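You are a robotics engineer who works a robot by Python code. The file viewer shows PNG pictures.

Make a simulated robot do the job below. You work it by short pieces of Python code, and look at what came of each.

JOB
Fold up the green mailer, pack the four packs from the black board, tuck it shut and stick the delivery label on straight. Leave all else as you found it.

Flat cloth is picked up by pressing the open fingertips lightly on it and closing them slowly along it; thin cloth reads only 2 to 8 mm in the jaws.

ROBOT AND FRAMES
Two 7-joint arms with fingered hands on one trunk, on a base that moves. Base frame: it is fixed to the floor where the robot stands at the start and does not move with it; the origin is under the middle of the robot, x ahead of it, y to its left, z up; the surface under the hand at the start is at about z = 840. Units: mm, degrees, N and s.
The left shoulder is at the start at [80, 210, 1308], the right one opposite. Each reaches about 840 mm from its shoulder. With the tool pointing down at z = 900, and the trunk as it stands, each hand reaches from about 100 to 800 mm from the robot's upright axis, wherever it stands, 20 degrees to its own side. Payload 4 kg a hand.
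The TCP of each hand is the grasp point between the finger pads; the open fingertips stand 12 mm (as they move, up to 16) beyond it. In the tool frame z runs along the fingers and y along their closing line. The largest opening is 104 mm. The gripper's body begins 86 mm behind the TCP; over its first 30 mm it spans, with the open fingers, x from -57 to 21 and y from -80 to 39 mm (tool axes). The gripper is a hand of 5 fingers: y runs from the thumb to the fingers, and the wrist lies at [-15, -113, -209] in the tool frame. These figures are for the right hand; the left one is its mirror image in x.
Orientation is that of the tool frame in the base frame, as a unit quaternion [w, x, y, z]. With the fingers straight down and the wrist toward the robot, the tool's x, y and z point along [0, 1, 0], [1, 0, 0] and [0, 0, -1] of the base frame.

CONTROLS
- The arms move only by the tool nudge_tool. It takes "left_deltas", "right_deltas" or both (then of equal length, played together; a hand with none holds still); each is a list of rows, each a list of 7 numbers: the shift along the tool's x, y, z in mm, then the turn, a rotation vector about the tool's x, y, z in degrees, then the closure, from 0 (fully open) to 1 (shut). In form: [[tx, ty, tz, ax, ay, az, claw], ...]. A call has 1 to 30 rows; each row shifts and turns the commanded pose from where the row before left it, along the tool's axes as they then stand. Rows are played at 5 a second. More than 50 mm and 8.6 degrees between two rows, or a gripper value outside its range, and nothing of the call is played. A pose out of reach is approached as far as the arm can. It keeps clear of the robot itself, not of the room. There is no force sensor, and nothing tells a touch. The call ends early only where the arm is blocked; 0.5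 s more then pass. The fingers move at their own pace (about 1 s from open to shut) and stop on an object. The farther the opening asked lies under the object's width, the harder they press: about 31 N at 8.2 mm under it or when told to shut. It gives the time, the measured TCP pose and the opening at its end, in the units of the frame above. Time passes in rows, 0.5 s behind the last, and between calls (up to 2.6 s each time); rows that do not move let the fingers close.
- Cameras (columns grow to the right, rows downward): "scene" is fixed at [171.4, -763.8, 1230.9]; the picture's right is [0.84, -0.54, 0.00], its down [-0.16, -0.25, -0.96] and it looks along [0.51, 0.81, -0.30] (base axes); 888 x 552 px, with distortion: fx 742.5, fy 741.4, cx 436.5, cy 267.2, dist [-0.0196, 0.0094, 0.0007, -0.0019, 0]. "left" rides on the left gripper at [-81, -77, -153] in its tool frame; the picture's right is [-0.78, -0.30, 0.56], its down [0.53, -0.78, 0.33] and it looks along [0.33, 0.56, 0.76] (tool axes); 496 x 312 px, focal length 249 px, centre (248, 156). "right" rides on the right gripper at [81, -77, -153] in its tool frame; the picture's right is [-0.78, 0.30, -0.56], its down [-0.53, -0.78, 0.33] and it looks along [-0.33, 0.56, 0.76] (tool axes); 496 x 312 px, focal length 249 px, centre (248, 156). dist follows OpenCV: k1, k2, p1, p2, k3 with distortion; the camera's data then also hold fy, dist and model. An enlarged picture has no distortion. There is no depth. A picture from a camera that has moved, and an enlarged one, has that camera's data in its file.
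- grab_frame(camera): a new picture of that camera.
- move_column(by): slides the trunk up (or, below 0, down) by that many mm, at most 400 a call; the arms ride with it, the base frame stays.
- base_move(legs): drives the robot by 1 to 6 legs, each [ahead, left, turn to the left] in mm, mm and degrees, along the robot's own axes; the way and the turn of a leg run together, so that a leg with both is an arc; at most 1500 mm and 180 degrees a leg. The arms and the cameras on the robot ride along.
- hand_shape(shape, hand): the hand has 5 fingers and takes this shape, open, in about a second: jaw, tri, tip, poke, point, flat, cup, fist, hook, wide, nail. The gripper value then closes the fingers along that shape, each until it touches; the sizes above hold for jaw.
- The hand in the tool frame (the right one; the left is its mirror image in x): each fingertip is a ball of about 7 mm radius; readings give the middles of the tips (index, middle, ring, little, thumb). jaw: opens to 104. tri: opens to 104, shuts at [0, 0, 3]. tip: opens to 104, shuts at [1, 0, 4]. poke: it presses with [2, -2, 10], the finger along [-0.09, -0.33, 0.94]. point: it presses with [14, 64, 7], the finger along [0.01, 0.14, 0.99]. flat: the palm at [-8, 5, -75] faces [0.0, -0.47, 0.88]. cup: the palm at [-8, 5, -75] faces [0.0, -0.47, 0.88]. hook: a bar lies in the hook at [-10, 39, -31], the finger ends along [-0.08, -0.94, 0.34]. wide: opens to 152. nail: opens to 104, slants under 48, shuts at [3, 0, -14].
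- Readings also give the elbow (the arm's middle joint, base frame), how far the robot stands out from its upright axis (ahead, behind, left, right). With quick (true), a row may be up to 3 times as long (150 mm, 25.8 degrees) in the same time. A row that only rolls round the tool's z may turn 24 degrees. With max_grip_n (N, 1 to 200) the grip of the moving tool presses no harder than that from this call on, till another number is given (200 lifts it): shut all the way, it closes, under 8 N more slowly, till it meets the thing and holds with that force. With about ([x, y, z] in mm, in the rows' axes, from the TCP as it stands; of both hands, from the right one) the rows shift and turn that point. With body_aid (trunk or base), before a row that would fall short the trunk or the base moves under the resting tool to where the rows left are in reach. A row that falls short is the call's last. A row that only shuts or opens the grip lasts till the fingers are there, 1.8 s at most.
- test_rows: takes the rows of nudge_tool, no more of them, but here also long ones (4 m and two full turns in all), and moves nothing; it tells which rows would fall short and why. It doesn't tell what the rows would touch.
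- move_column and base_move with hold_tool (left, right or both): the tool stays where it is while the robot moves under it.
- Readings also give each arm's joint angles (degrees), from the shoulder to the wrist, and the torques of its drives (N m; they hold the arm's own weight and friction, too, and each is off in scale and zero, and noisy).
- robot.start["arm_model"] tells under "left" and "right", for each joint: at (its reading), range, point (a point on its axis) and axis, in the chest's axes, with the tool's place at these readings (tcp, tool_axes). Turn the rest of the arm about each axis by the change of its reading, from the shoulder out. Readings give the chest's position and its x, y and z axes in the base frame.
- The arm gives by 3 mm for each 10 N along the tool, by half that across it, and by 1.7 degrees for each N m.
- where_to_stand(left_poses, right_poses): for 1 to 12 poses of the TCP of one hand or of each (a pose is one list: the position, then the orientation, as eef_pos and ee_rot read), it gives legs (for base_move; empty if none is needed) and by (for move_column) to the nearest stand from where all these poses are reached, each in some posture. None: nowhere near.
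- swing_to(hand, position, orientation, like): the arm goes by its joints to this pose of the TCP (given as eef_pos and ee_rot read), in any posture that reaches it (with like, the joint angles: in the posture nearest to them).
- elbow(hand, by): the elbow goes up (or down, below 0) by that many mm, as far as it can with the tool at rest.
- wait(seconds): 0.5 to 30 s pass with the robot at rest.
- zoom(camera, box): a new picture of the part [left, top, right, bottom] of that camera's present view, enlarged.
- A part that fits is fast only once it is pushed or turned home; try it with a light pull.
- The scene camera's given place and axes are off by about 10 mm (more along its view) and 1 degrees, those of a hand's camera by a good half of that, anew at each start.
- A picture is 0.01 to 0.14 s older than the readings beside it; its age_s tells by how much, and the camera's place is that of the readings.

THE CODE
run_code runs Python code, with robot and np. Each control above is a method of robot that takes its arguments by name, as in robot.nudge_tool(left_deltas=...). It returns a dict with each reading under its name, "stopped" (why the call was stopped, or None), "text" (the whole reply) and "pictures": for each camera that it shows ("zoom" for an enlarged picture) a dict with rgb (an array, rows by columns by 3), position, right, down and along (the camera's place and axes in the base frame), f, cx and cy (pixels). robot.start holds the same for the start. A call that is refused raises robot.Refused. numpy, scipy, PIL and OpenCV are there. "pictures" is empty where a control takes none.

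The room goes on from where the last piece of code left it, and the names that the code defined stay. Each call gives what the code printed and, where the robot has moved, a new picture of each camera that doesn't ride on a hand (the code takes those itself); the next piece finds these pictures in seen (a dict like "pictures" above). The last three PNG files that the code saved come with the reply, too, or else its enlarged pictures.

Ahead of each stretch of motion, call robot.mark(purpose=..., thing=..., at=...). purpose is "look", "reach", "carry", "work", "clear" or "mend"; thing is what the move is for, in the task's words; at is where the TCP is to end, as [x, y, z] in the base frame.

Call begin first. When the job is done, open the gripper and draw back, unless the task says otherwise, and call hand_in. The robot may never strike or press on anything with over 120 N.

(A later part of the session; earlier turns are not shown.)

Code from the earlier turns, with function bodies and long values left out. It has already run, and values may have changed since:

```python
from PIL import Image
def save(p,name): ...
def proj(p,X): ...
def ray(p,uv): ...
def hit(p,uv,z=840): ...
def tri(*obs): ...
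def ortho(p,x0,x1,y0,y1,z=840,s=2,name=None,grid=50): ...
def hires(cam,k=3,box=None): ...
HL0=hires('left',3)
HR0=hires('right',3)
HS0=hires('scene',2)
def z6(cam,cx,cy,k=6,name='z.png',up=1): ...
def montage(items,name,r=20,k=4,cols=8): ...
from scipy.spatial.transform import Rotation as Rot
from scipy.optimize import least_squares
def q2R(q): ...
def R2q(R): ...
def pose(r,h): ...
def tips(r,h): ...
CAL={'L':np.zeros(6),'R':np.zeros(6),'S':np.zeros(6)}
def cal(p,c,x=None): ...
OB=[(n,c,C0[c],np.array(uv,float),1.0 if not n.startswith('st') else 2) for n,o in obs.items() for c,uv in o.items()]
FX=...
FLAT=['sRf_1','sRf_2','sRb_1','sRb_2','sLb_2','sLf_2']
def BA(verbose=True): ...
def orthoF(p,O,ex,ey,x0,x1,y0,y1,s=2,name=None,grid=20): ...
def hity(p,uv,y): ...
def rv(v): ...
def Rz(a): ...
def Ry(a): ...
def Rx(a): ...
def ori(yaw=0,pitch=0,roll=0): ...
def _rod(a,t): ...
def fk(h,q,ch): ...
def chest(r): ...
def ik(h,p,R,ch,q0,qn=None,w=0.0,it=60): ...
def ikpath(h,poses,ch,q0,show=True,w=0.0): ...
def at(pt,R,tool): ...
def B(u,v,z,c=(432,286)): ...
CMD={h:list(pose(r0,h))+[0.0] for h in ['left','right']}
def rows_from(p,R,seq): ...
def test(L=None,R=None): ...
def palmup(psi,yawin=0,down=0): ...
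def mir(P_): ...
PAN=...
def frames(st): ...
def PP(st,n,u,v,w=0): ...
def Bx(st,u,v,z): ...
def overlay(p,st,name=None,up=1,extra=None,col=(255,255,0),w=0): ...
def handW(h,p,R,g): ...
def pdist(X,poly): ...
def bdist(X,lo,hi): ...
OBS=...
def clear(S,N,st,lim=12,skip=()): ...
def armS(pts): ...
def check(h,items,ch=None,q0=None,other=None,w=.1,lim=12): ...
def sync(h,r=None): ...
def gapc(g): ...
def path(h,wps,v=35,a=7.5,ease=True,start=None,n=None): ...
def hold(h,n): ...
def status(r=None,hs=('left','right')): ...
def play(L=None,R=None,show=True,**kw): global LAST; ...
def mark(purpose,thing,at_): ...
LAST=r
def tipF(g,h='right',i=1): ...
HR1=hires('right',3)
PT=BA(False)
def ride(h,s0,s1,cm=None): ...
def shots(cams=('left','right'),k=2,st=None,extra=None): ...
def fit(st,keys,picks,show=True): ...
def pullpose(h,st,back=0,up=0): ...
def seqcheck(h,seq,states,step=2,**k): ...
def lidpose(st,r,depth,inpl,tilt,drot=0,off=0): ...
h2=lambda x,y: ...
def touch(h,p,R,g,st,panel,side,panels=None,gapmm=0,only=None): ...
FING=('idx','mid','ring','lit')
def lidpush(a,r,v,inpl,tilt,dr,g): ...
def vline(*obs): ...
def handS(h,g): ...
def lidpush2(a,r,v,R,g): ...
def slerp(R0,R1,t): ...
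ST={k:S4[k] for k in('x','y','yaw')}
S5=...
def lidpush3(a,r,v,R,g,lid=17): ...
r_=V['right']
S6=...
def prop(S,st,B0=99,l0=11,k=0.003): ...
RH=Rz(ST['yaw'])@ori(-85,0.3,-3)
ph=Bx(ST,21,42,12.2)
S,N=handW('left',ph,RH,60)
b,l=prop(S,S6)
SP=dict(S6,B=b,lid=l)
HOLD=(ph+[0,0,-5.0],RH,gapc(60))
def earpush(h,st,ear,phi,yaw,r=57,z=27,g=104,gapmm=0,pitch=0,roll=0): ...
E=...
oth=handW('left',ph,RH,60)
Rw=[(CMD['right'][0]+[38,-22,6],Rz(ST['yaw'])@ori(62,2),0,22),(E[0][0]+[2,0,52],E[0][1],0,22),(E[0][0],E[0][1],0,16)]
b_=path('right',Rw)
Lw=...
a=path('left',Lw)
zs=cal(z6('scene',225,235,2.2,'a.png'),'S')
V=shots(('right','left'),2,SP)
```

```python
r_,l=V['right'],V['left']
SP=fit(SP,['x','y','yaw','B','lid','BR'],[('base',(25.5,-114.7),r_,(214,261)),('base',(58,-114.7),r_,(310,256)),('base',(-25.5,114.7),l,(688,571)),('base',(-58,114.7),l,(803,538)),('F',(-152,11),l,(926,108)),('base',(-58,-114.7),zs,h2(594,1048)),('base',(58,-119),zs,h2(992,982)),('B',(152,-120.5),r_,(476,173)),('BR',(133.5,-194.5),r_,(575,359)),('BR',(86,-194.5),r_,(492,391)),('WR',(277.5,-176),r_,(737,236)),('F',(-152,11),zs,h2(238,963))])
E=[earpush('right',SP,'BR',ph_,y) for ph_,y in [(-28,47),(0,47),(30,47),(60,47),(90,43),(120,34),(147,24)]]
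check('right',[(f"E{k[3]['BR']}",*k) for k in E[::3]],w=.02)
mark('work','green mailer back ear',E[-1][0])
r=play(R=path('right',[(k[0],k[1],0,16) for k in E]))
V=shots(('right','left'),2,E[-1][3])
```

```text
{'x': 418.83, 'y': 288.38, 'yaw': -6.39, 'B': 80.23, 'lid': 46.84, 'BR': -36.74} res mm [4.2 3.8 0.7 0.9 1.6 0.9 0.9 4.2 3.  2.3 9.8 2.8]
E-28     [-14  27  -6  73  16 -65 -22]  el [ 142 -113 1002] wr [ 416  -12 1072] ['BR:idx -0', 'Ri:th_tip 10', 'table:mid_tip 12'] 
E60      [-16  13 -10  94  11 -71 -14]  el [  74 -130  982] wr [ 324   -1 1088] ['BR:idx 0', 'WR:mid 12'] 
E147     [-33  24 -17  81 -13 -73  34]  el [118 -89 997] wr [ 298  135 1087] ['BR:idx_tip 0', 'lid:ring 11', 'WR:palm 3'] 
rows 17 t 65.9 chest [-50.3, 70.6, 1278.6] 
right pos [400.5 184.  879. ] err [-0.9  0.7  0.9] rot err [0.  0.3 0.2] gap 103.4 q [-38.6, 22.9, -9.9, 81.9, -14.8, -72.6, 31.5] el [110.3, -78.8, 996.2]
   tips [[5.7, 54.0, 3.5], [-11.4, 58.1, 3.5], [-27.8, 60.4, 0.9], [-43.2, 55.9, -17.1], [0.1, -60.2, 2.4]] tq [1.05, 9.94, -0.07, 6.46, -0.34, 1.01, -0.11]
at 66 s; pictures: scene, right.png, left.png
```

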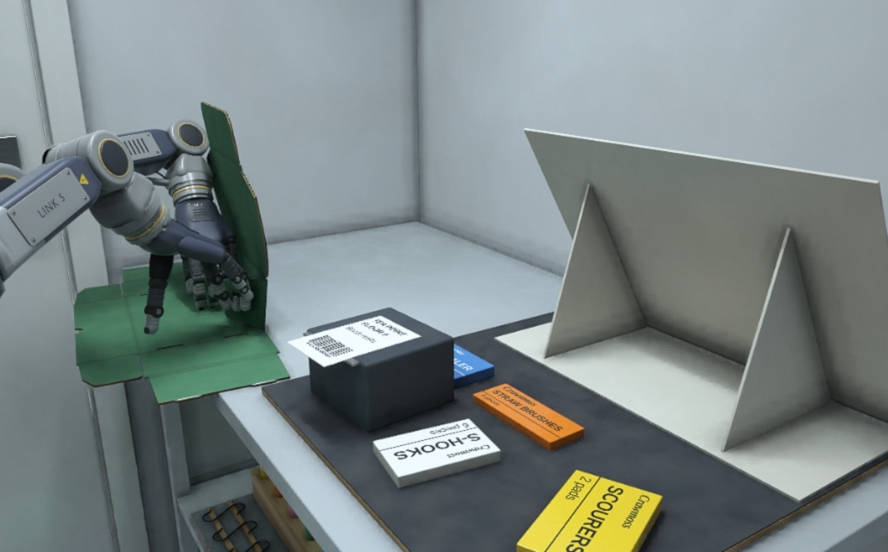

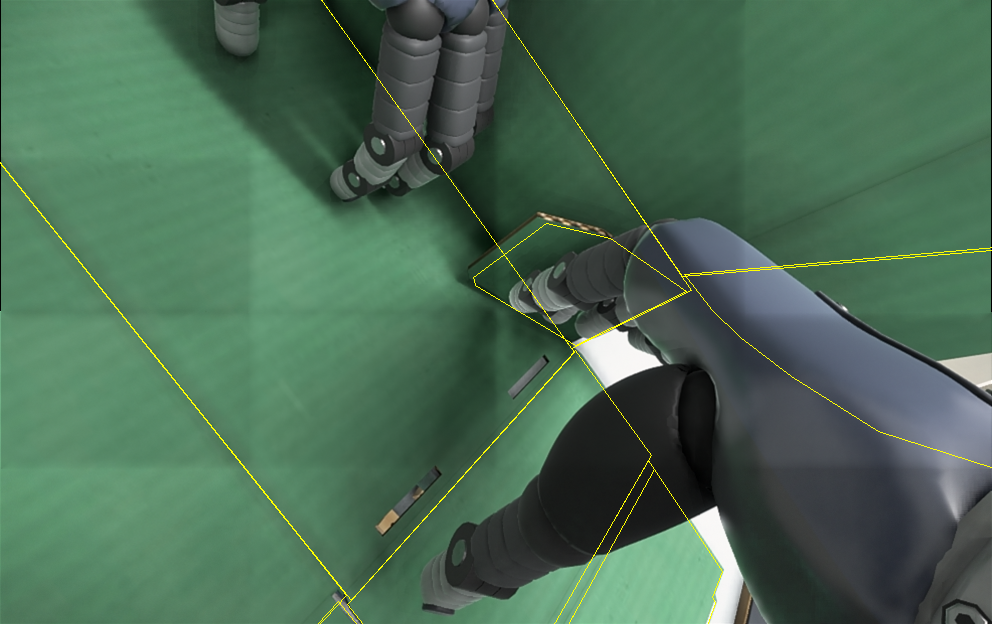

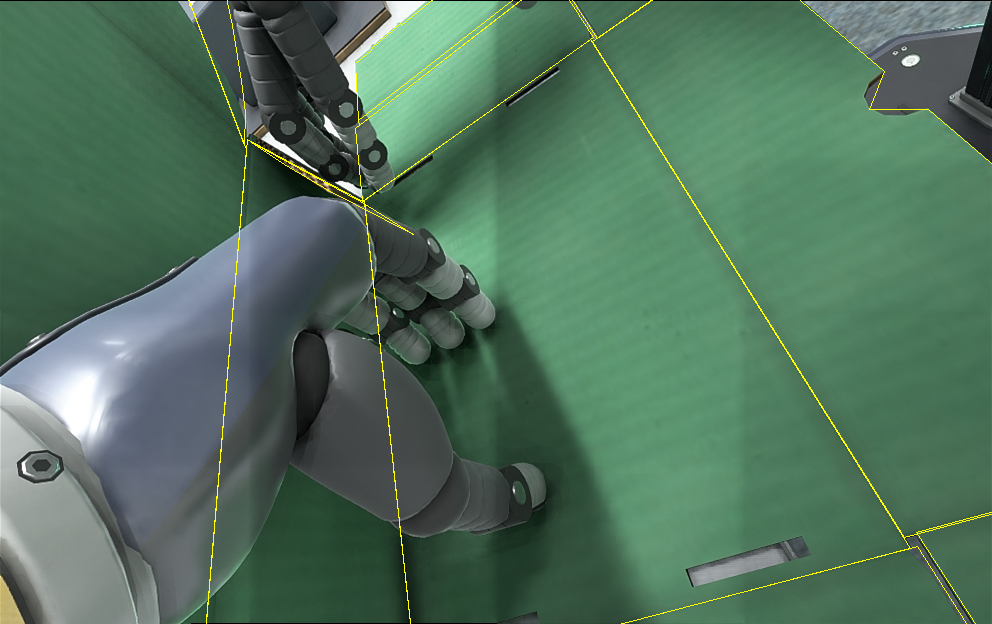

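```python
SP.update(B=83,lid=10)
E2=[earpush('right',SP,'BR',ph_,y,z=zz) for ph_,y,zz in [(120,30,27),(95,32,29),(70,32,36)]]
mark('clear','green mailer back ear',E2[-1][0])
r=play(R=path('right',[(k[0],k[1],0,18) for k in E2]))
SP['BR']=92
V=shots(('right','left'),2,SP)
```

```text
rows 7 t 67.7 chest [-50.4, 70.4, 1278.7] 
right pos [383.5 106.7 886.9] err [-1.5  0.5  0. ] rot err [ 0.2  0.  -0.3] gap 103.4 q [-29.7, 11.2, -6.9, 97.6, -5.8, -72.2, 11.5] el [66.0, -118.1, 981.1]
   tips [[5.7, 54.0, 3.5], [-11.4, 58.1, 3.5], [-27.8, 60.4, 0.9], [-43.2, 55.9, -17.1], [0.1, -60.2, 2.4]] tq [0.89, 7.89, -0.04, 5.74, -0.19, 0.7, -0.05]
at 68 s; pictures: scene, right.png, left.png
```

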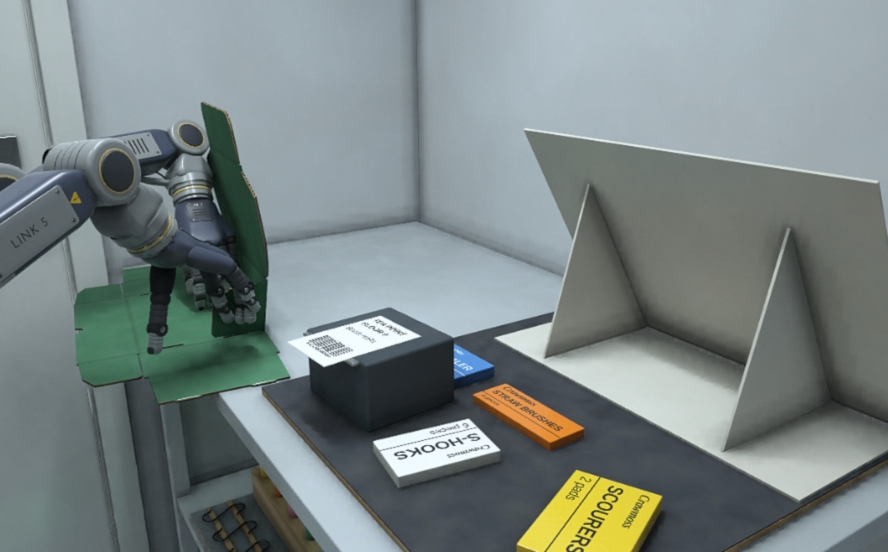

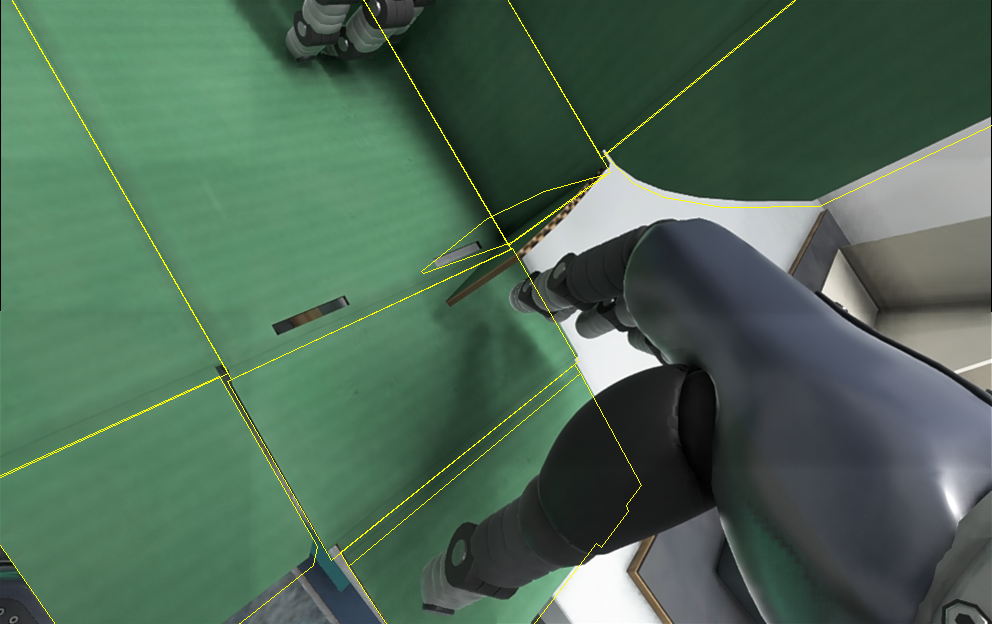

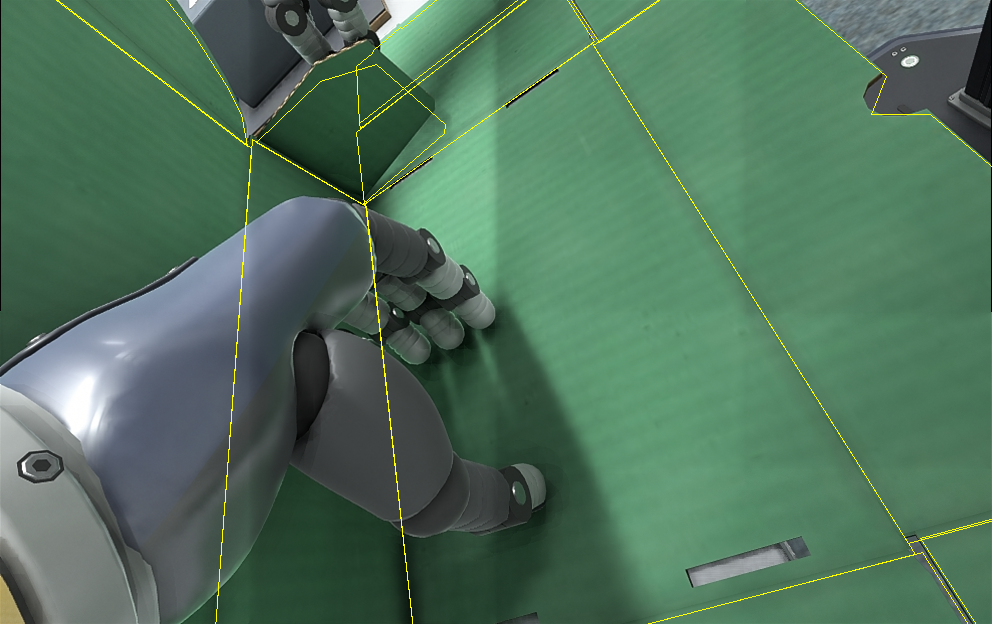

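```python
r_,l=V['right'],V['left']
SP=fit(SP,['x','y','yaw','B','BR'],[('base',(-25.5,-114.7),r_,(345,296)),('base',(-58,-114.7),r_,(272,324)),('base',(-25.5,114.7),l,(688,571)),('base',(-58,114.7),l,(803,538)),('F',(-152,11),l,(926,108)),('B',(152,-120.5),r_,(609,168)),('BR',(133.5,-194.5),r_,(447,301)),('BR',(133.5,-194.5),l,(362,40)),('BR',(86,-194.5),l,(435,105)),('B',(152,-120.5),l,(250,138)),('Ri',(73,-273.6),l,(357,63))][:-1])
for uv in [(948,97),(975,2),(865,93)]:
    print(uv,[hit(l,uv,z).round(0) for z in (200,300,400)])
Z=robot.zoom(camera='left',box=[396,0,496,90])['pictures']['zoom'];Image.fromarray(Z['rgb']).resize((Z['rgb'].shape[1]*2,Z['rgb'].shape[0]*2)).save('a.png')
```

```text
{'x': 419.11, 'y': 288.36, 'yaw': -6.43, 'B': 86.87, 'BR': 73.96} res mm [ 3.7  4.9  2.5  2.6  2.6  4.1 25.5 11.9  4.9  6.9]
(948, 97) [array([-146.,  -58.,  200.]), array([-83.,   0., 300.]), array([-19.,  58., 400.])]
(975, 2) [array([-284., -178.,  200.]), array([-203., -105.,  300.]), array([-122.,  -32.,  400.])]
(865, 93) [array([ -87., -148.,  200.]), array([-31., -79., 300.]), array([ 26., -10., 400.])]
at 68 s; pictures: a.png
```

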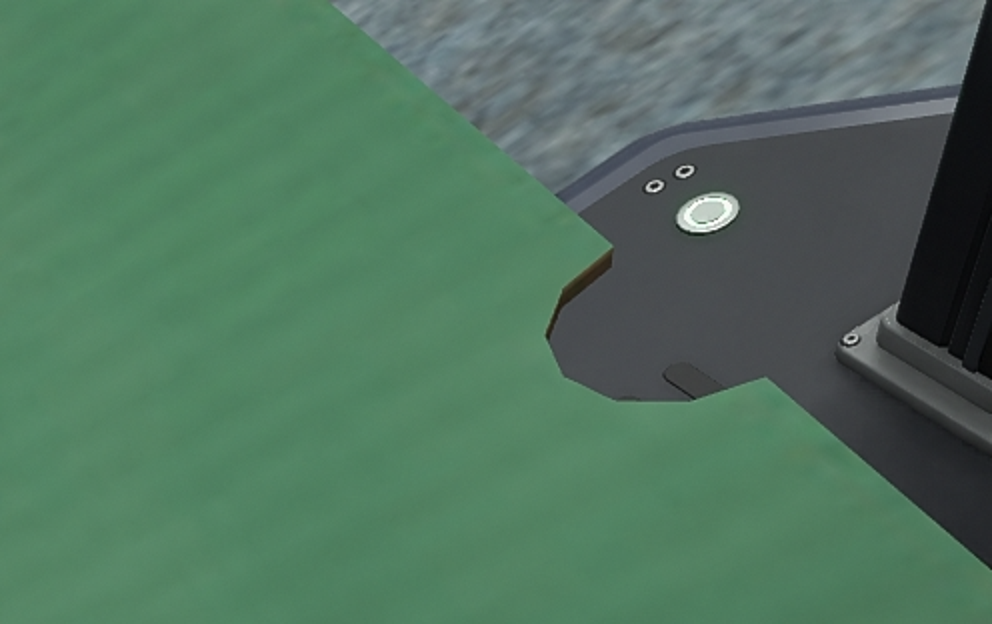

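```python
_cal=cal
def cal(p,c,x=None):
    q=_cal(p,c,x);q['raw']=p;q['cam']=c;return q
def uncal(q,c):
    x=CAL[c];Rt=np.stack([q['right'],q['down'],q['along']],1);Rn=Rt@Rot.from_rotvec(np.radians(x[3:])).as_matrix().T
    p=dict(q);p['position']=q['position']-Rn@x[:3];p['right'],p['down'],p['along']=Rn.T;return p
rawR,rawL,rawZ=uncal(r_,'R'),uncal(l,'L'),uncal(zs,'S')
EP=[]  # epochs: (state, keys, picks[(panel,coords,cam,raw,uv)])
EP.append((dict(SP,B=84,BR=80),['x','y','yaw','B','BR','F'],[('base',(-25.5,-114.7),'R',rawR,(345,296)),('base',(-58,-114.7),'R',rawR,(272,324)),('base',(58,-114.7),'R',rawR,(478,242)),('base',(-25.5,114.7),'L',rawL,(688,571)),('base',(-58,114.7),'L',rawL,(803,538)),('base',(-58,-114.7),'L',rawL,(559,71)),('base',(-25.5,-114.7),'L',rawL,(507,107)),('F',(-152,11),'L',rawL,(926,108)),('F',(-152,-11),'L',rawL,(899,81)),('B',(152,-120.5),'R',rawR,(609,168)),('BR',(86,-194.5,0),'R',rawR,(447,301)),('BR',(133.5,-194.5),'L',rawL,(362,40)),('BR',(86,-194.5),'L',rawL,(435,105)),('B',(152,-120.5),'L',rawL,(250,138)),('Ri',(73,-273.6),'R',rawR,(638,477)),('base',(-58,-114.7),'S',rawZ,h2(594,1048)),('base',(58,-119),'S',rawZ,h2(992,982)),('F',(-152,11),'S',rawZ,h2(238,963))]))
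EP[0][2].pop(14)
montage([(f'{n}{c[:2]}{k}',cal(p,k),uv) for n,c,k,p,uv in EP[0][2]],'a.png',r=20,k=4,cols=6)
TLn=tips(LAST,'left');TRn=tips(LAST,'right')
montage([(f'L{i} in R',r_,proj(r_,TLn[i])) for i in (0,1)]+[(f'R{i} in R',r_,proj(r_,TRn[i])) for i in (0,1,2,4)]+[(f'L{i} in L',l,proj(l,TLn[i])) for i in (0,1,2,4)],'b.png',r=40,k=3,cols=5)
print([proj(r_,TLn[i]).round(0) for i in (0,1)])
```

```text
[array([299.,  44.]), array([330.,  43.])]
at 68 s; pictures: a.png, b.png
```

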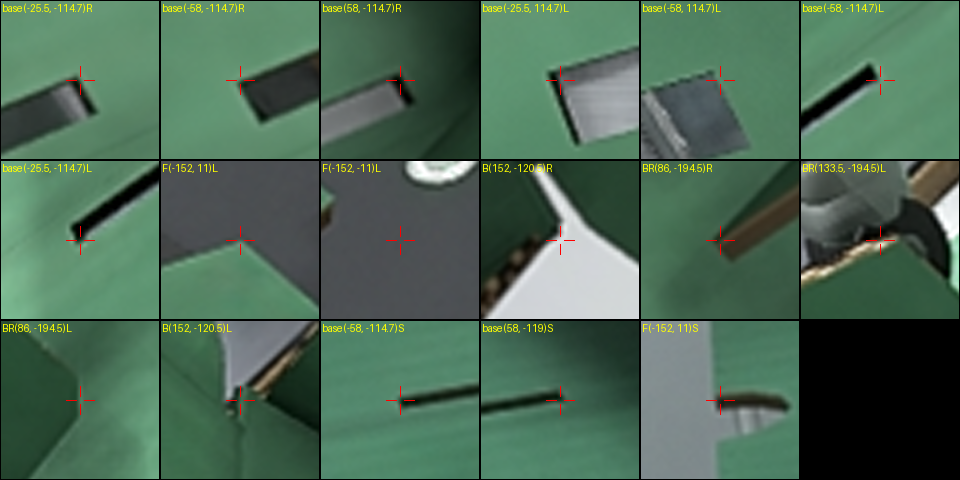

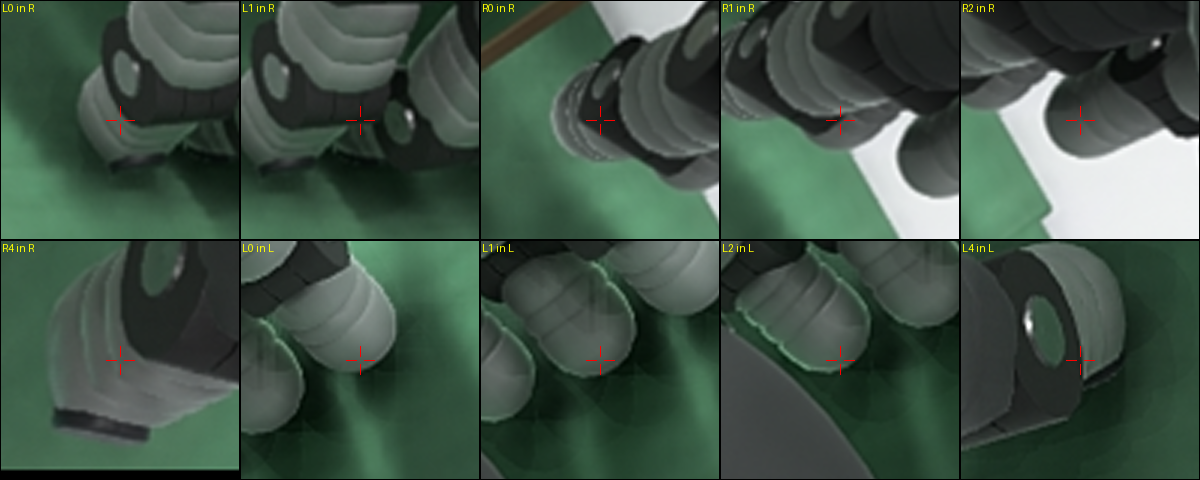

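```python
pk=EP[0][2]
def setuv(i,uv): pk[i]=pk[i][:4]+(uv,)
setuv(3,(685.5,569));setuv(4,(801.5,536));setuv(5,(558.5,71));setuv(8,(882.5,70));setuv(9,(609.5,165));setuv(11,(364,39));setuv(13,(248.5,139.5))
FX+= [(TLn[0],'L',rawL,proj(l,TLn[0])+[-2,-9],2.5),(TLn[1],'L',rawL,proj(l,TLn[1])+[-2.5,-8.5],2.5),(TLn[2],'L',rawL,proj(l,TLn[2])+[-4,-10],2.5),
      (TRn[0],'R',rawR,proj(r_,TRn[0])+[-2,-1],2.5),(TRn[2],'R',rawR,proj(r_,TRn[2])+[1.5,-1],2.5),(TLn[0],'R',rawR,proj(r_,TLn[0])+[-1,0],3)]
def BA2():
    names=sorted(set(o[0] for o in OB));idx={n:i for i,n in enumerate(names)}
    X0=np.array([PT[n] for n in names])
    pics={}
    for c,p in [(o[1],o[2]) for o in OB]+[(f[1],f[2]) for f in FX]+[(k[2],k[3]) for e in EP for k in e[2]]:
        if c!='S' and id(p) not in pics: pics[id(p)]=len(pics)
    n1=18+6*len(pics);n2=n1+X0.size;e0=np.concatenate([[e[0].get(k,0) for k in e[1]] for e in EP])
    def states(x):
        j=n2;o=[]
        for e in EP: o.append(dict(e[0],**dict(zip(e[1],x[j:j+len(e[1])]))));j+=len(e[1])
        return o
    def res(x):
        cs={'L':x[:6],'R':x[6:12],'S':x[12:18]};X=x[n1:n2].reshape(-1,3);out=[];cache={}
        def g(p,c):
            if id(p) not in cache: cache[id(p)]=_cal(p,c,cs[c]+(x[18+6*pics[id(p)]:][:6] if c!='S' else 0))
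            return cache[id(p)]
        for n,c,p,uv,s in OB: out+=list((proj(g(p,c),X[idx[n]])-uv)/min(s,1.5))
        for Xf,c,p,uv,s in FX: out+=list((proj(g(p,c),Xf)-np.array(uv))/s)
        for s,e in zip(states(x),EP):
            T=frames(s)
            for n,co,c,p,uv in e[2]:
                Xw=T[n][0]@np.array(list(co)+[1.5]*(3-len(co)),float)+T[n][1];q=g(p,c)
                out+=list((proj(q,Xw)-uv)*np.linalg.norm(Xw-q['position'])/q['f']/0.8)
        for c,sp,sr in [('L',4,.45),('R',4,.45),('S',9,.7)]: out+=list(cs[c][:3]/sp)+list(cs[c][3:]/sr)
        out+=list((x[18:n1].reshape(-1,6)/[.9,.9,.9,.2,.2,.2]).ravel())
        for n in FLAT+['F_l','F_r','n_l','n_r','Rin_b','Rin_f','Lin_f','Rw_a','lid_r','BRe_a','FRe_a']: out.append((X[idx[n]][2]-843.2)/(0.4 if n in FLAT else 1))
        return np.array(out)
    s=least_squares(res,np.r_[CAL['L'],CAL['R'],CAL['S'],np.zeros(6*len(pics)),X0.ravel(),e0],loss='soft_l1');x=s.x
    CAL['L'],CAL['R'],CAL['S']=x[:6],x[6:12],x[12:18];r=res(x)
    print({k:v.round(2) for k,v in CAL.items()},'rms',np.sqrt(np.mean(r**2)).round(2));print('pic noise',x[18:n1].reshape(-1,6).round(1))
    j=2*len(OB)+2*len(FX);print('fx',r[2*len(OB):j].round(1));print('ep',np.linalg.norm(r[j:j+2*sum(len(e[2]) for e in EP)].reshape(-1,2),axis=1).round(1))
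    return dict(zip(names,x[n1:n2].reshape(-1,3))),states(x)
PT,sts=BA2();SP={k:round(float(v),2) for k,v in sts[0].items()};print(SP)
print({n:PT[n].round(1) for n in ['lab_bl','lab_br','lab_tl','lab_tr','brd_fl','blue_l','wh_1']})
cL,cR,cS=cal(HL0,'L'),cal(HR0,'R'),cal(HS0,'S');c2=cal(HR1,'R')
for c,uvs in [(cL,[(1488,778),(1200,880),(1060,930)]),(c2,[(0,385),(400,590),(700,745)])]:
    print([hit(c,uv,840).round(1)[:2] for uv in uvs])
```

```text
{'L': array([ 1.18,  4.98, -6.81,  0.46,  0.33, -0.01]), 'R': array([-3.64, -1.21, -0.84,  0.21, -0.04, -0.23]), 'S': array([ 6.69,  5.34, 19.36, -0.03, -0.33,  0.57])} rms 0.55
pic noise [[-0.2 -0.6  0.   0.2  0.  -0. ]
 [-0.3 -0.3  0.   0.  -0.  -0. ]
 [-0.2 -0.2  0.2  0.  -0.  -0. ]
 [ 0.1  0.1 -0.2  0.   0.  -0. ]
 [ 0.4  2.  -0.4 -0.1  0.1  0.1]
 [-0.   0.2  0.1  0.  -0.  -0. ]]
fx [ 0.4  0.3  0.1 -0.5 -0.2 -0.1 -0.7 -1.3 -0.  -0.8 -0.6 -0.3  0.5 -0.2
  1.1 -1.5 -0.4 -0.  -0.7 -0.  -0.4  0.3 -0.9 -0.  -0.3  0.1  0.1 -0.2
  0.9  0.4  0.8 -0.3 -0.5 -0.1  0.5 -0.8]
ep [0.3 1.2 0.6 0.6 0.5 0.2 0.8 0.3 0.2 0.7 0.4 2.9 3.5 2.8 0.5 1.  0.9]
{'x': 419.29, 'y': 290.85, 'yaw': -6.34, 'B': 81.49, 'lid': 10.0, 'BR': 76.52, 'BL': -36.09, 'WR': 2.97, 'F': -0.32}
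{'lab_bl': array([430.4, -74.4, 923.8]), 'lab_br': array([ 437.2, -150.5,  923.8]), 'lab_tl': array([543.7, -64.2, 925. ]), 'lab_tr': array([ 551.2, -140.6,  925.1]), 'brd_fl': array([420.4,  -9.3, 847.9]), 'blue_l': array([648.2, -43.8, 862.2]), 'wh_1': array([ 559.8, -214.6,  860.2])}
[array([379.4, 124.2]), array([380.4, 231.6]), array([380.8, 294.6])]
[array([381.3, 173.1]), array([382.8,  10.7]), array([ 383.7, -159.8])]
at 68 s; pictures: none, as the robot has not moved
```

```python
EDGE=382.;OBS['table']=((381,-520,800),(980,594,840))
def body(h,r=None):
    r=r or LAST;a_,b_=handW(h,*pose(r,h),r[h+'_finger_gap']);c_,d_=armS(fk(h,r[h+'_joint angles'],chest(r))[2]);return np.r_[a_,c_],b_+d_
def frontpush(a,r,v,yaw,pitch,roll=0,gapmm=0,g=104,i=2):
    s=dict(SP,F=a);R=Rz(SP['yaw'])@ori(yaw,pitch,roll);p=at(PP(s,'F',-79-r,v,-12),R,tipF(g,i=i))
    return touch('right',p,R,g,s,'F',-1,['F','FR'],gapmm=gapmm,only=FING),R,g,s
Fp=[frontpush(0,60,-92,36,32,4,5)]+[frontpush(*x) for x in [(8,60,-92,36,32,4),(35,60,-92,36,30,4),(65,59,-92,38,26,3),(95,58,-94,42,20,2),(122,58,-96,44,12,0),(143,60,-98,44,6,0)]]
oth=body('left')
pre=Fp[0][0]+Fp[0][1]@np.array([0,0,0])+Rz(SP['yaw'])@np.array([-34,-6,8])
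over=pre+np.array([12,-14,42])
Rw=[(np.array([285,125,895.]),Rz(SP['yaw'])@ori(34,8,0),0,30),(over,Rz(SP['yaw'])@ori(36,24,3),0,22),(pre,Fp[0][1],0,16),(Fp[0][0],Fp[0][1],0,14)]
a=path('right',Rw);print(len(a))
seqcheck('right',a,SP,step=2,w=.01,other=oth)
check('right',[(f"F{k[3]['F']}",*k) for k in Fp],w=.01,other=oth);
```

```text
18
0        [-25  10 -13  99  -6 -72  13]  el [  60 -131  980] wr [ 275   43 1097] ['BR:idx_tip 7'] other cam-fore 108
2        [-26   0 -19 108 -13 -69  18]  el [  15 -153  979] wr [ 211   44 1094] [] other cam-fore 91
4        [-30  -8 -23 113 -23 -63  27]  el [ -20 -177  984] wr [ 154   47 1083] [] other cam-upper 89
6        [-34 -13 -28 110 -35 -56  39]  el [ -38 -196  991] wr [ 109   59 1056] [] other cam-upper 93
8        [-39 -15 -31 103 -49 -51  57]  el [ -38 -206  993] wr [  70   74 1015] [] other palm-fore 101
10       [-45 -13 -33  93 -64 -49  76]  el [ -25 -208  991] wr [ 41  85 971] ['F:ring_tip -4', 'FR:ring_tip 4'] other palm-fore 108
12       [-53 -11 -32  82 -79 -51  97]  el [  -8 -203  987] wr [ 18  89 919] ['F:lit_tip 10'] other idx-fore 130
14       [-56  -8 -31  75 -84 -53 107]  el [   4 -194  984] wr [ 11  91 890] [] other idx-fore 145
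16       [-54  -7 -28  73 -85 -48 107]  el [   3 -189  983] wr [ 36  93 885] ['F:lit 9', 'FR:lit 10'] other palm-fore 146
17       [-53  -7 -28  73 -86 -47 107]  el [   3 -188  983] wr [ 44  93 884] ['F:lit 6', 'FR:lit 5'] other palm-fore 145
F0       [-44  -8 -35  73 -87 -46 107]  el [  -4 -187  984] wr [ 44  93 884] ['F:lit 6', 'FR:lit 5'] other palm-fore 145
F8       [-52  -8 -29  78 -83 -47 102]  el [  -3 -194  985] wr [ 40  93 905] ['F:lit -0', 'FR:lit 1'] other palm-fore 129
F35      [-51 -10 -29  89 -73 -48  87]  el [  -9 -200  986] wr [ 45  94 954] ['F:lit 0', 'FR:lit 2'] other idx-fore 96
F65      [-45 -10 -28  98 -57 -45  65]  el [ -17 -197  987] wr [  77   88 1001] ['F:lit_tip -0', 'FR:lit_tip 4'] other palm-fore 77
F95      [-37  -8 -24 104 -32 -46  37]  el [ -14 -182  984] wr [ 130   76 1038] ['F:lit_tip 0', 'FR:lit_tip 4'] other cam-fore 76
F122     [-32   0 -24 103 -16 -56  21]  el [  15 -157  979] wr [ 177   81 1064] ['F:ring_tip 0', 'FR:lit_tip 8'] other cam-fore 59
F143     [-30   6 -23  99 -10 -63  17]  el [  42 -141  979] wr [ 211   89 1074] ['F:ring_tip -0'] other cam-fore 49
at 68 s; pictures: none, as the robot has not moved
```

```python
Fp=[frontpush(0,58,-76,46,30,3,5)]+[frontpush(*x) for x in [(8,58,-76,46,30,3),(35,58,-77,46,28,3),(65,58,-80,46,24,3),(95,58,-86,46,18,2),(122,58,-92,46,11,0),(141,60,-95,46,6,0)]]
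RB=Rz(SP['yaw'])
pre=Fp[0][0]+RB@np.array([-40,-6,8])
over=pre+RB@np.array([-2,-12,40])
Rw=[(np.array([275,120,897.]),RB@ori(38,8,0),0,30),(over,RB@ori(46,23,2),0,22),(pre,Fp[0][1],0,16),(Fp[0][0],Fp[0][1],0,14)]
a=path('right',Rw);print(len(a))
seqcheck('right',a,SP,step=1,w=.01,other=oth)
check('right',[(f"F{k[3]['F']}",*k) for k in Fp],w=.01,other=oth);
r=robot.test_rows(right_deltas=rows_from(CMD['right'][0],CMD['right'][1],a+[(k[0],k[1],0) for k in Fp]));print(r['text'][:200])
```

```text
19
0        [-24  10 -13  99  -5 -72  12]  el [  59 -131  980] wr [ 276   42 1097] ['BR:idx_tip 7'] other cam-fore 109
1        [-24   5 -16 104  -7 -71  13]  el [  38 -141  978] wr [ 247   39 1097] [] other cam-fore 102
2        [-25   0 -18 109 -10 -69  14]  el [  11 -155  979] wr [ 212   36 1096] [] other cam-fore 100
3        [-27  -6 -20 113 -14 -66  16]  el [ -13 -168  982] wr [ 181   34 1092] [] other cam-fore 102
4        [-29 -10 -21 115 -17 -62  19]  el [ -30 -180  986] wr [ 157   33 1087] [] other cam-upper 102
5        [-31 -13 -23 115 -21 -58  22]  el [ -43 -192  991] wr [ 134   35 1078] [] other cam-upper 104
6        [-33 -16 -25 114 -26 -54  27]  el [ -52 -202  995] wr [ 113   39 1064] [] other cam-upper 109
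7        [-36 -18 -27 111 -32 -49  33]  el [ -56 -210  998] wr [  94   46 1047] [] other palm-fore 108
8        [-37 -18 -29 108 -39 -46  40]  el [ -55 -215 1000] wr [  76   54 1027] [] other idx-fore 103
9        [-39 -18 -30 103 -46 -42  48]  el [ -52 -217  999] wr [  62   61 1005] ['F:ring_tip 12'] other idx-fore 102
10       [-41 -17 -31  98 -53 -40  57]  el [ -46 -217  997] wr [ 51  68 983] ['F:ring_tip 12'] other idx-fore 106
11       [-43 -16 -31  94 -60 -38  67]  el [ -38 -216  995] wr [ 43  71 961] [] other idx-fore 114
12       [-47 -15 -29  88 -69 -36  78]  el [ -29 -215  993] wr [ 39  72 938] [] other idx-fore 124
13       [-53 -13 -26  82 -80 -37  93]  el [ -16 -213  990] wr [ 34  72 908] [] other idx-fore 138
14       [-58 -11 -23  78 -86 -38 101]  el [  -7 -209  988] wr [ 33  72 890] [] other idx-fore 148
15       [-58 -11 -22  76 -87 -37 102]  el [  -5 -207  987] wr [ 40  73 886] [] other idx-fore 150
16       [-57 -10 -20  75 -88 -34 102]  el [  -5 -203  987] wr [ 53  73 883] [] other idx-fore 151
17       [-55  -9 -19  75 -88 -31 102]  el [  -6 -199  986] wr [ 67  74 882] ['F:lit 8', 'FR:lit 9'] other palm-fore 151
18       [-54  -9 -19  75 -88 -30 102]  el [  -6 -197  986] wr [ 74  74 882] ['F:lit 5', 'FR:lit 5'] other palm-fore 151
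F0       [-37 -10 -32  75 -93 -27 102]  el [ -24 -191  987] wr [ 74  74 882] ['F:lit 5', 'FR:lit 5'] other palm-fore 151
F8       [-50 -11 -22  79 -83 -30  95]  el [ -14 -202  987] wr [ 68  74 901] ['F:lit -0', 'FR:lit 1'] other idx-fore 135
F35      [-47 -13 -24  91 -64 -32  72]  el [ -25 -208  991] wr [ 72  75 957] ['F:lit -0', 'FR:lit 7'] other idx-fore 96
F65      [-40 -12 -26 100 -42 -37  46]  el [ -28 -198  989] wr [  99   74 1007] ['F:lit_tip -0', 'FR:lit 11'] other palm-fore 75
F95      [-35  -7 -24 104 -23 -46  27]  el [ -11 -177  983] wr [ 143   74 1046] ['F:lit_tip -0', 'FR:lit 11'] other cam-fore 76
F122     [-31   1 -24 103 -13 -57  18]  el [  19 -154  979] wr [ 184   81 1068] ['F:ring_tip -0', 'FR:lit_tip 11'] other cam-fore 59
F141     [-29   6 -23 100  -8 -63  14]  el [  42 -141  979] wr [ 214   86 1076] ['F:ring_tip -0'] other cam-fore 52
every row is in reach
right fingertips at the last pose, as now bent (base frame): [[345.0, 223.0, 882.0], [359.0, 213.0, 883.0], [371.0, 200.0, 887.0], [376.0, 185.0, 904.0], [261.0, 146.0, 872.0]]
at 68 s; pictures: scene
```

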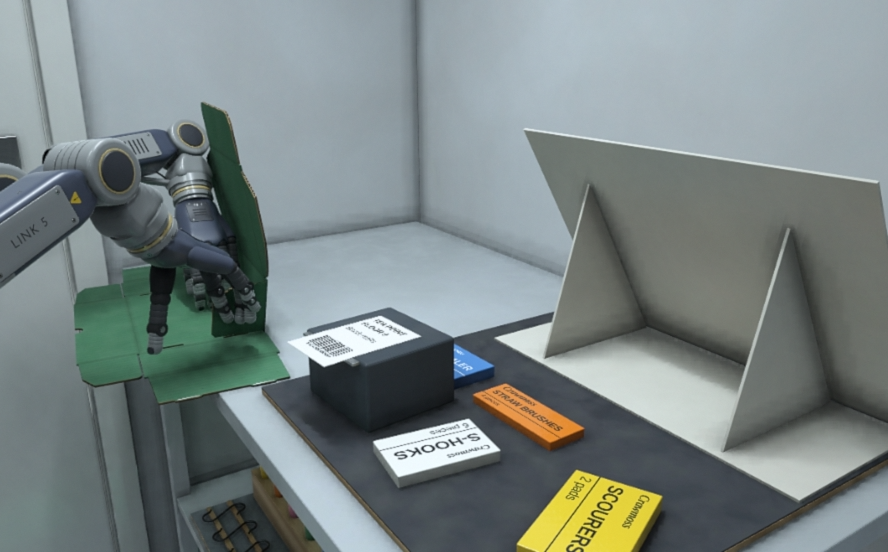

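```python
mark('reach','green mailer front wall',Fp[0][0])
r=play(R=a)
V=shots(('right',),2,SP)
zs=cal(z6('scene',130,340,3,'a.png'),'S');overlay(zs,SP,'a.png',up=1.5);
```

```text
rows 19 t 72.0 chest [-49.2, 68.7, 1277.4] 
right pos [216.2 220.2 759.3] err [-0.   0.6  0.8] rot err [-0.   0.1 -0.4] gap 103.4 q [-43.4, -9.9, -27.6, 74.9, -90.2, -29.4, 101.5] el [-12.8, -193.4, 986.2]
   tips [[5.7, 54.0, 3.5], [-11.4, 58.1, 3.5], [-27.8, 60.4, 0.9], [-43.2, 55.9, -17.1], [0.1, -60.2, 2.4]] tq [1.17, 3.23, -0.37, 6.24, -0.68, -0.17, -0.08]
at 72 s; pictures: scene, right.png, a.png
```

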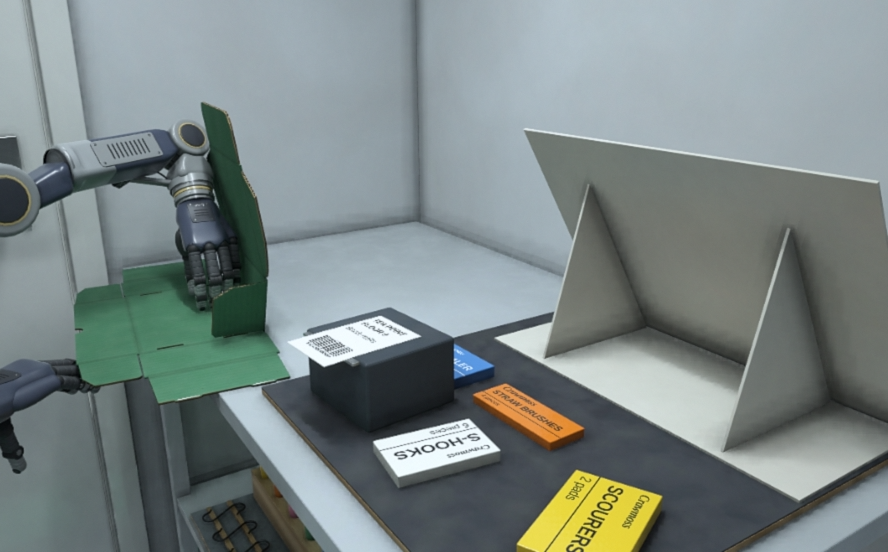

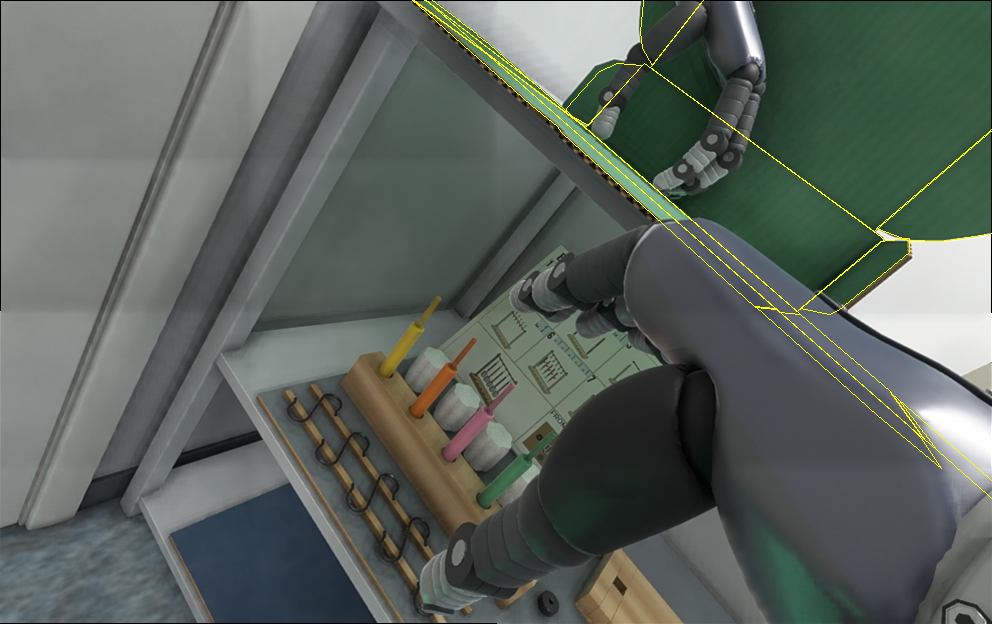

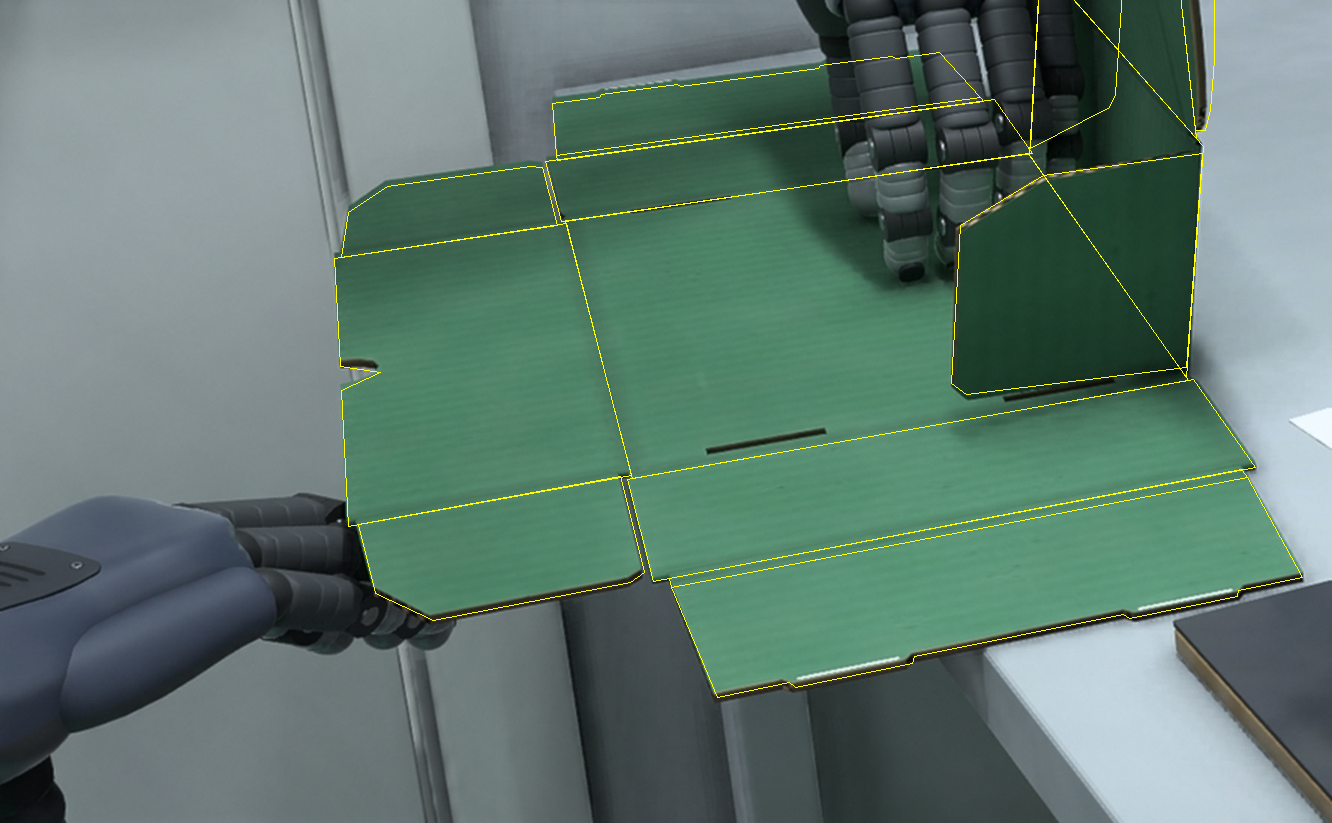

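```python
mark('work','green mailer front wall',Fp[-1][0])
r=play(R=path('right',[(k[0],k[1],0,15) for k in Fp[1:]]))
status(r,['left'])
V=shots(('right','left'),1,Fp[-1][3])
zs=cal(z6('scene',170,320,3,'a.png'),'S');overlay(zs,Fp[-1][3],'a.png',up=1.5);
```

```text
rows 16 t 75.6 chest [-48.9, 69.9, 1278.5] 
right pos [305.1 185.  884. ] err [-2.6  1.3  4.3] rot err [ 0.3 -0.4  0.9] gap 103.4 q [-37.4, 5.2, -15.0, 100.9, -8.2, -63.4, 13.2] el [38.1, -139.6, 978.2]
   tips [[5.7, 54.0, 3.5], [-11.4, 58.1, 3.5], [-28.3, 61.0, 0.2], [-42.9, 57.0, -18.1], [0.1, -60.2, 2.4]] tq [2.79, 6.06, 1.59, 5.31, -1.12, 0.76, 0.02]
left pos [445.5 328.3 854.6] err [ 3.6 -0.3  5.9] rot err [ 0.2 -0.6 -0.1] gap 55.2 q [14.8, 38.5, 11.1, 54.2, 27.5, -108.2, -107.5] el [193.4, 321.1, 1028.8]
   tips [[-5.7, 36.3, 4.1], [10.5, 34.8, 2.4], [26.7, 37.0, 0.0], [42.5, 39.1, -12.1], [0.0, -34.1, 2.1]] tq [-0.15, 4.7, -0.2, 2.78, -1.16, -0.27, -0.02]
at 76 s; pictures: scene, right.png, left.png, a.png
```

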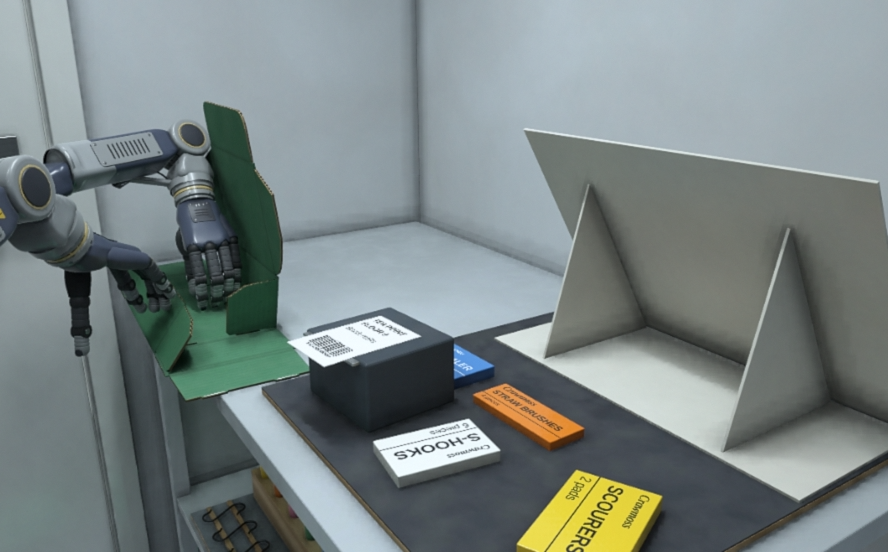

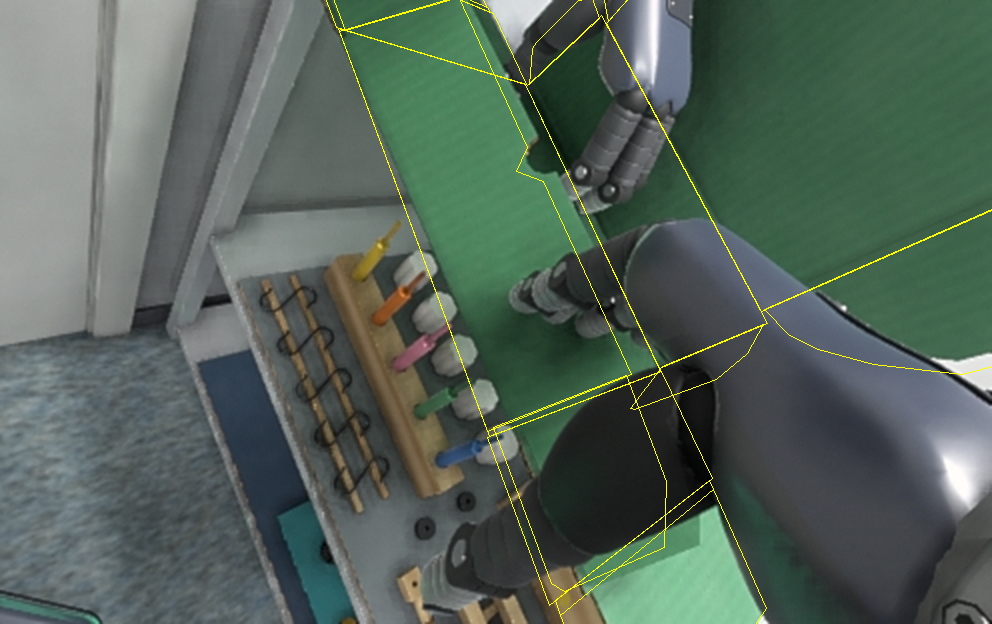

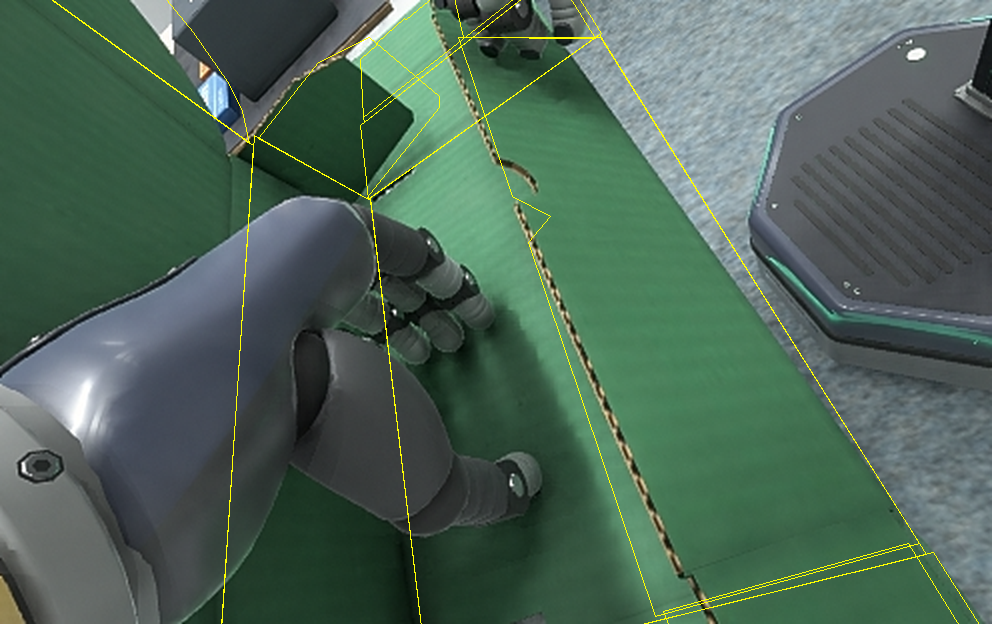

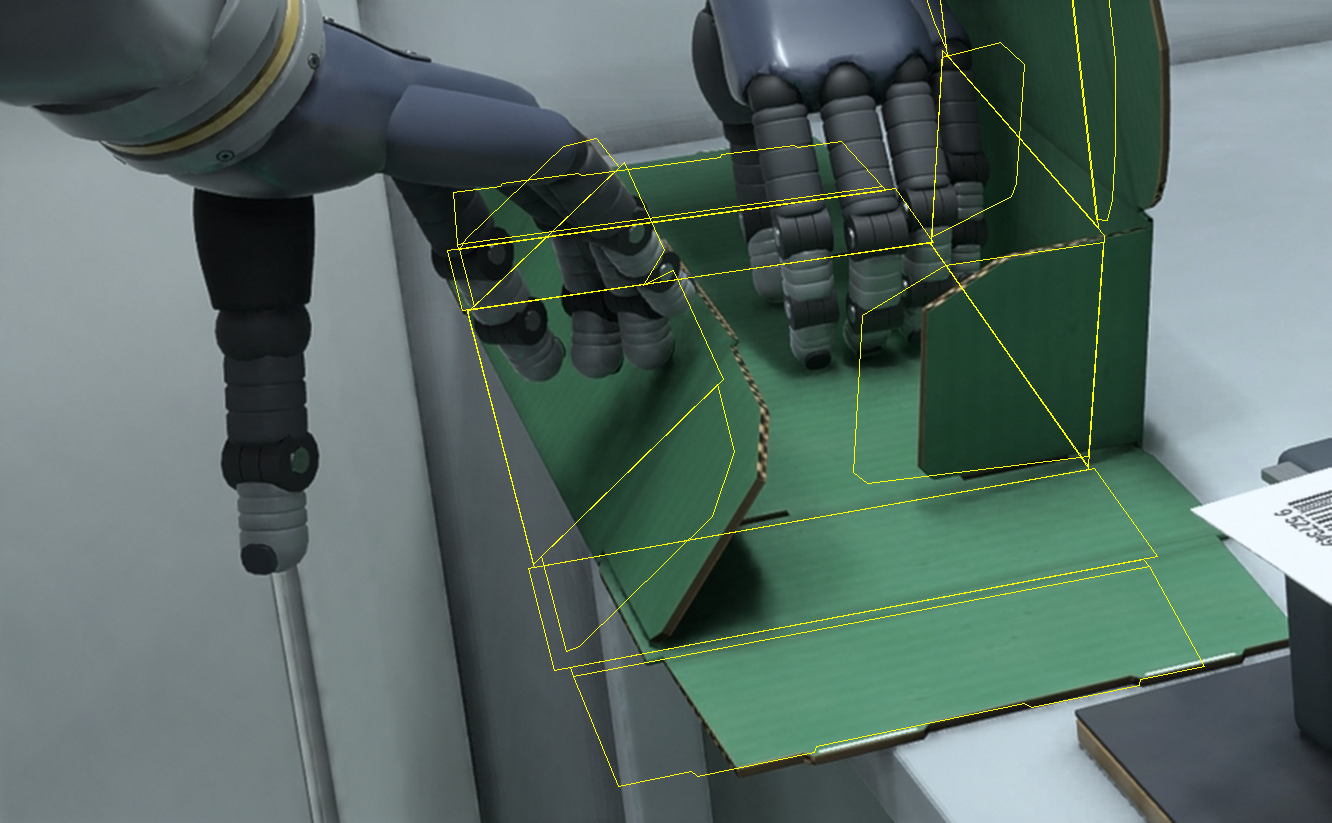

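```python
r_,l=V['right'],V['left'];h15=lambda x,y:((x+.5)/1.5-.5,(y+.5)/1.5-.5)
SQ=fit(dict(SP,F=128,yaw=0),['x','y','yaw','F','FR','B','BR'],[('Ri',(-73,-273.6),zs,h15(736,768)),('Ro',(-80.5,-197),zs,h15(646,658)),('base',(-25.5,-119),zs,h15(789,515)),('FR',(-133.5,-194.5,0),zs,h15(762,478)),('F',(-152,-120.5,0),zs,h15(733,343)),('BR',(133.5,-194.5,0),zs,h15(925,308)),('B',(152,-120.5,0),zs,h15(1149,218)),('F',(-152,11,0),l,h2(518,207)),('F',(-152,120.5,0),l,h2(682,576)),('F',(-152,-11,0),l,h2(495,160)),('B',(152,-120.5),l,h2(231,154)),('BR',(133.5,-194.5),l,h2(346,57)),('F',(-79,120.5,-1.5),l,h2(893,511))])
```

```text
{'x': 428.48, 'y': 287.04, 'yaw': -2.75, 'F': 126.45, 'FR': 0.53, 'B': 82.29, 'BR': 75.77} res mm [0.3 0.5 1.  1.7 0.9 1.1 2.6 0.9 0.7 1.3 2.7 1.6 0.6]
at 76 s; pictures: none, as the robot has not moved
```

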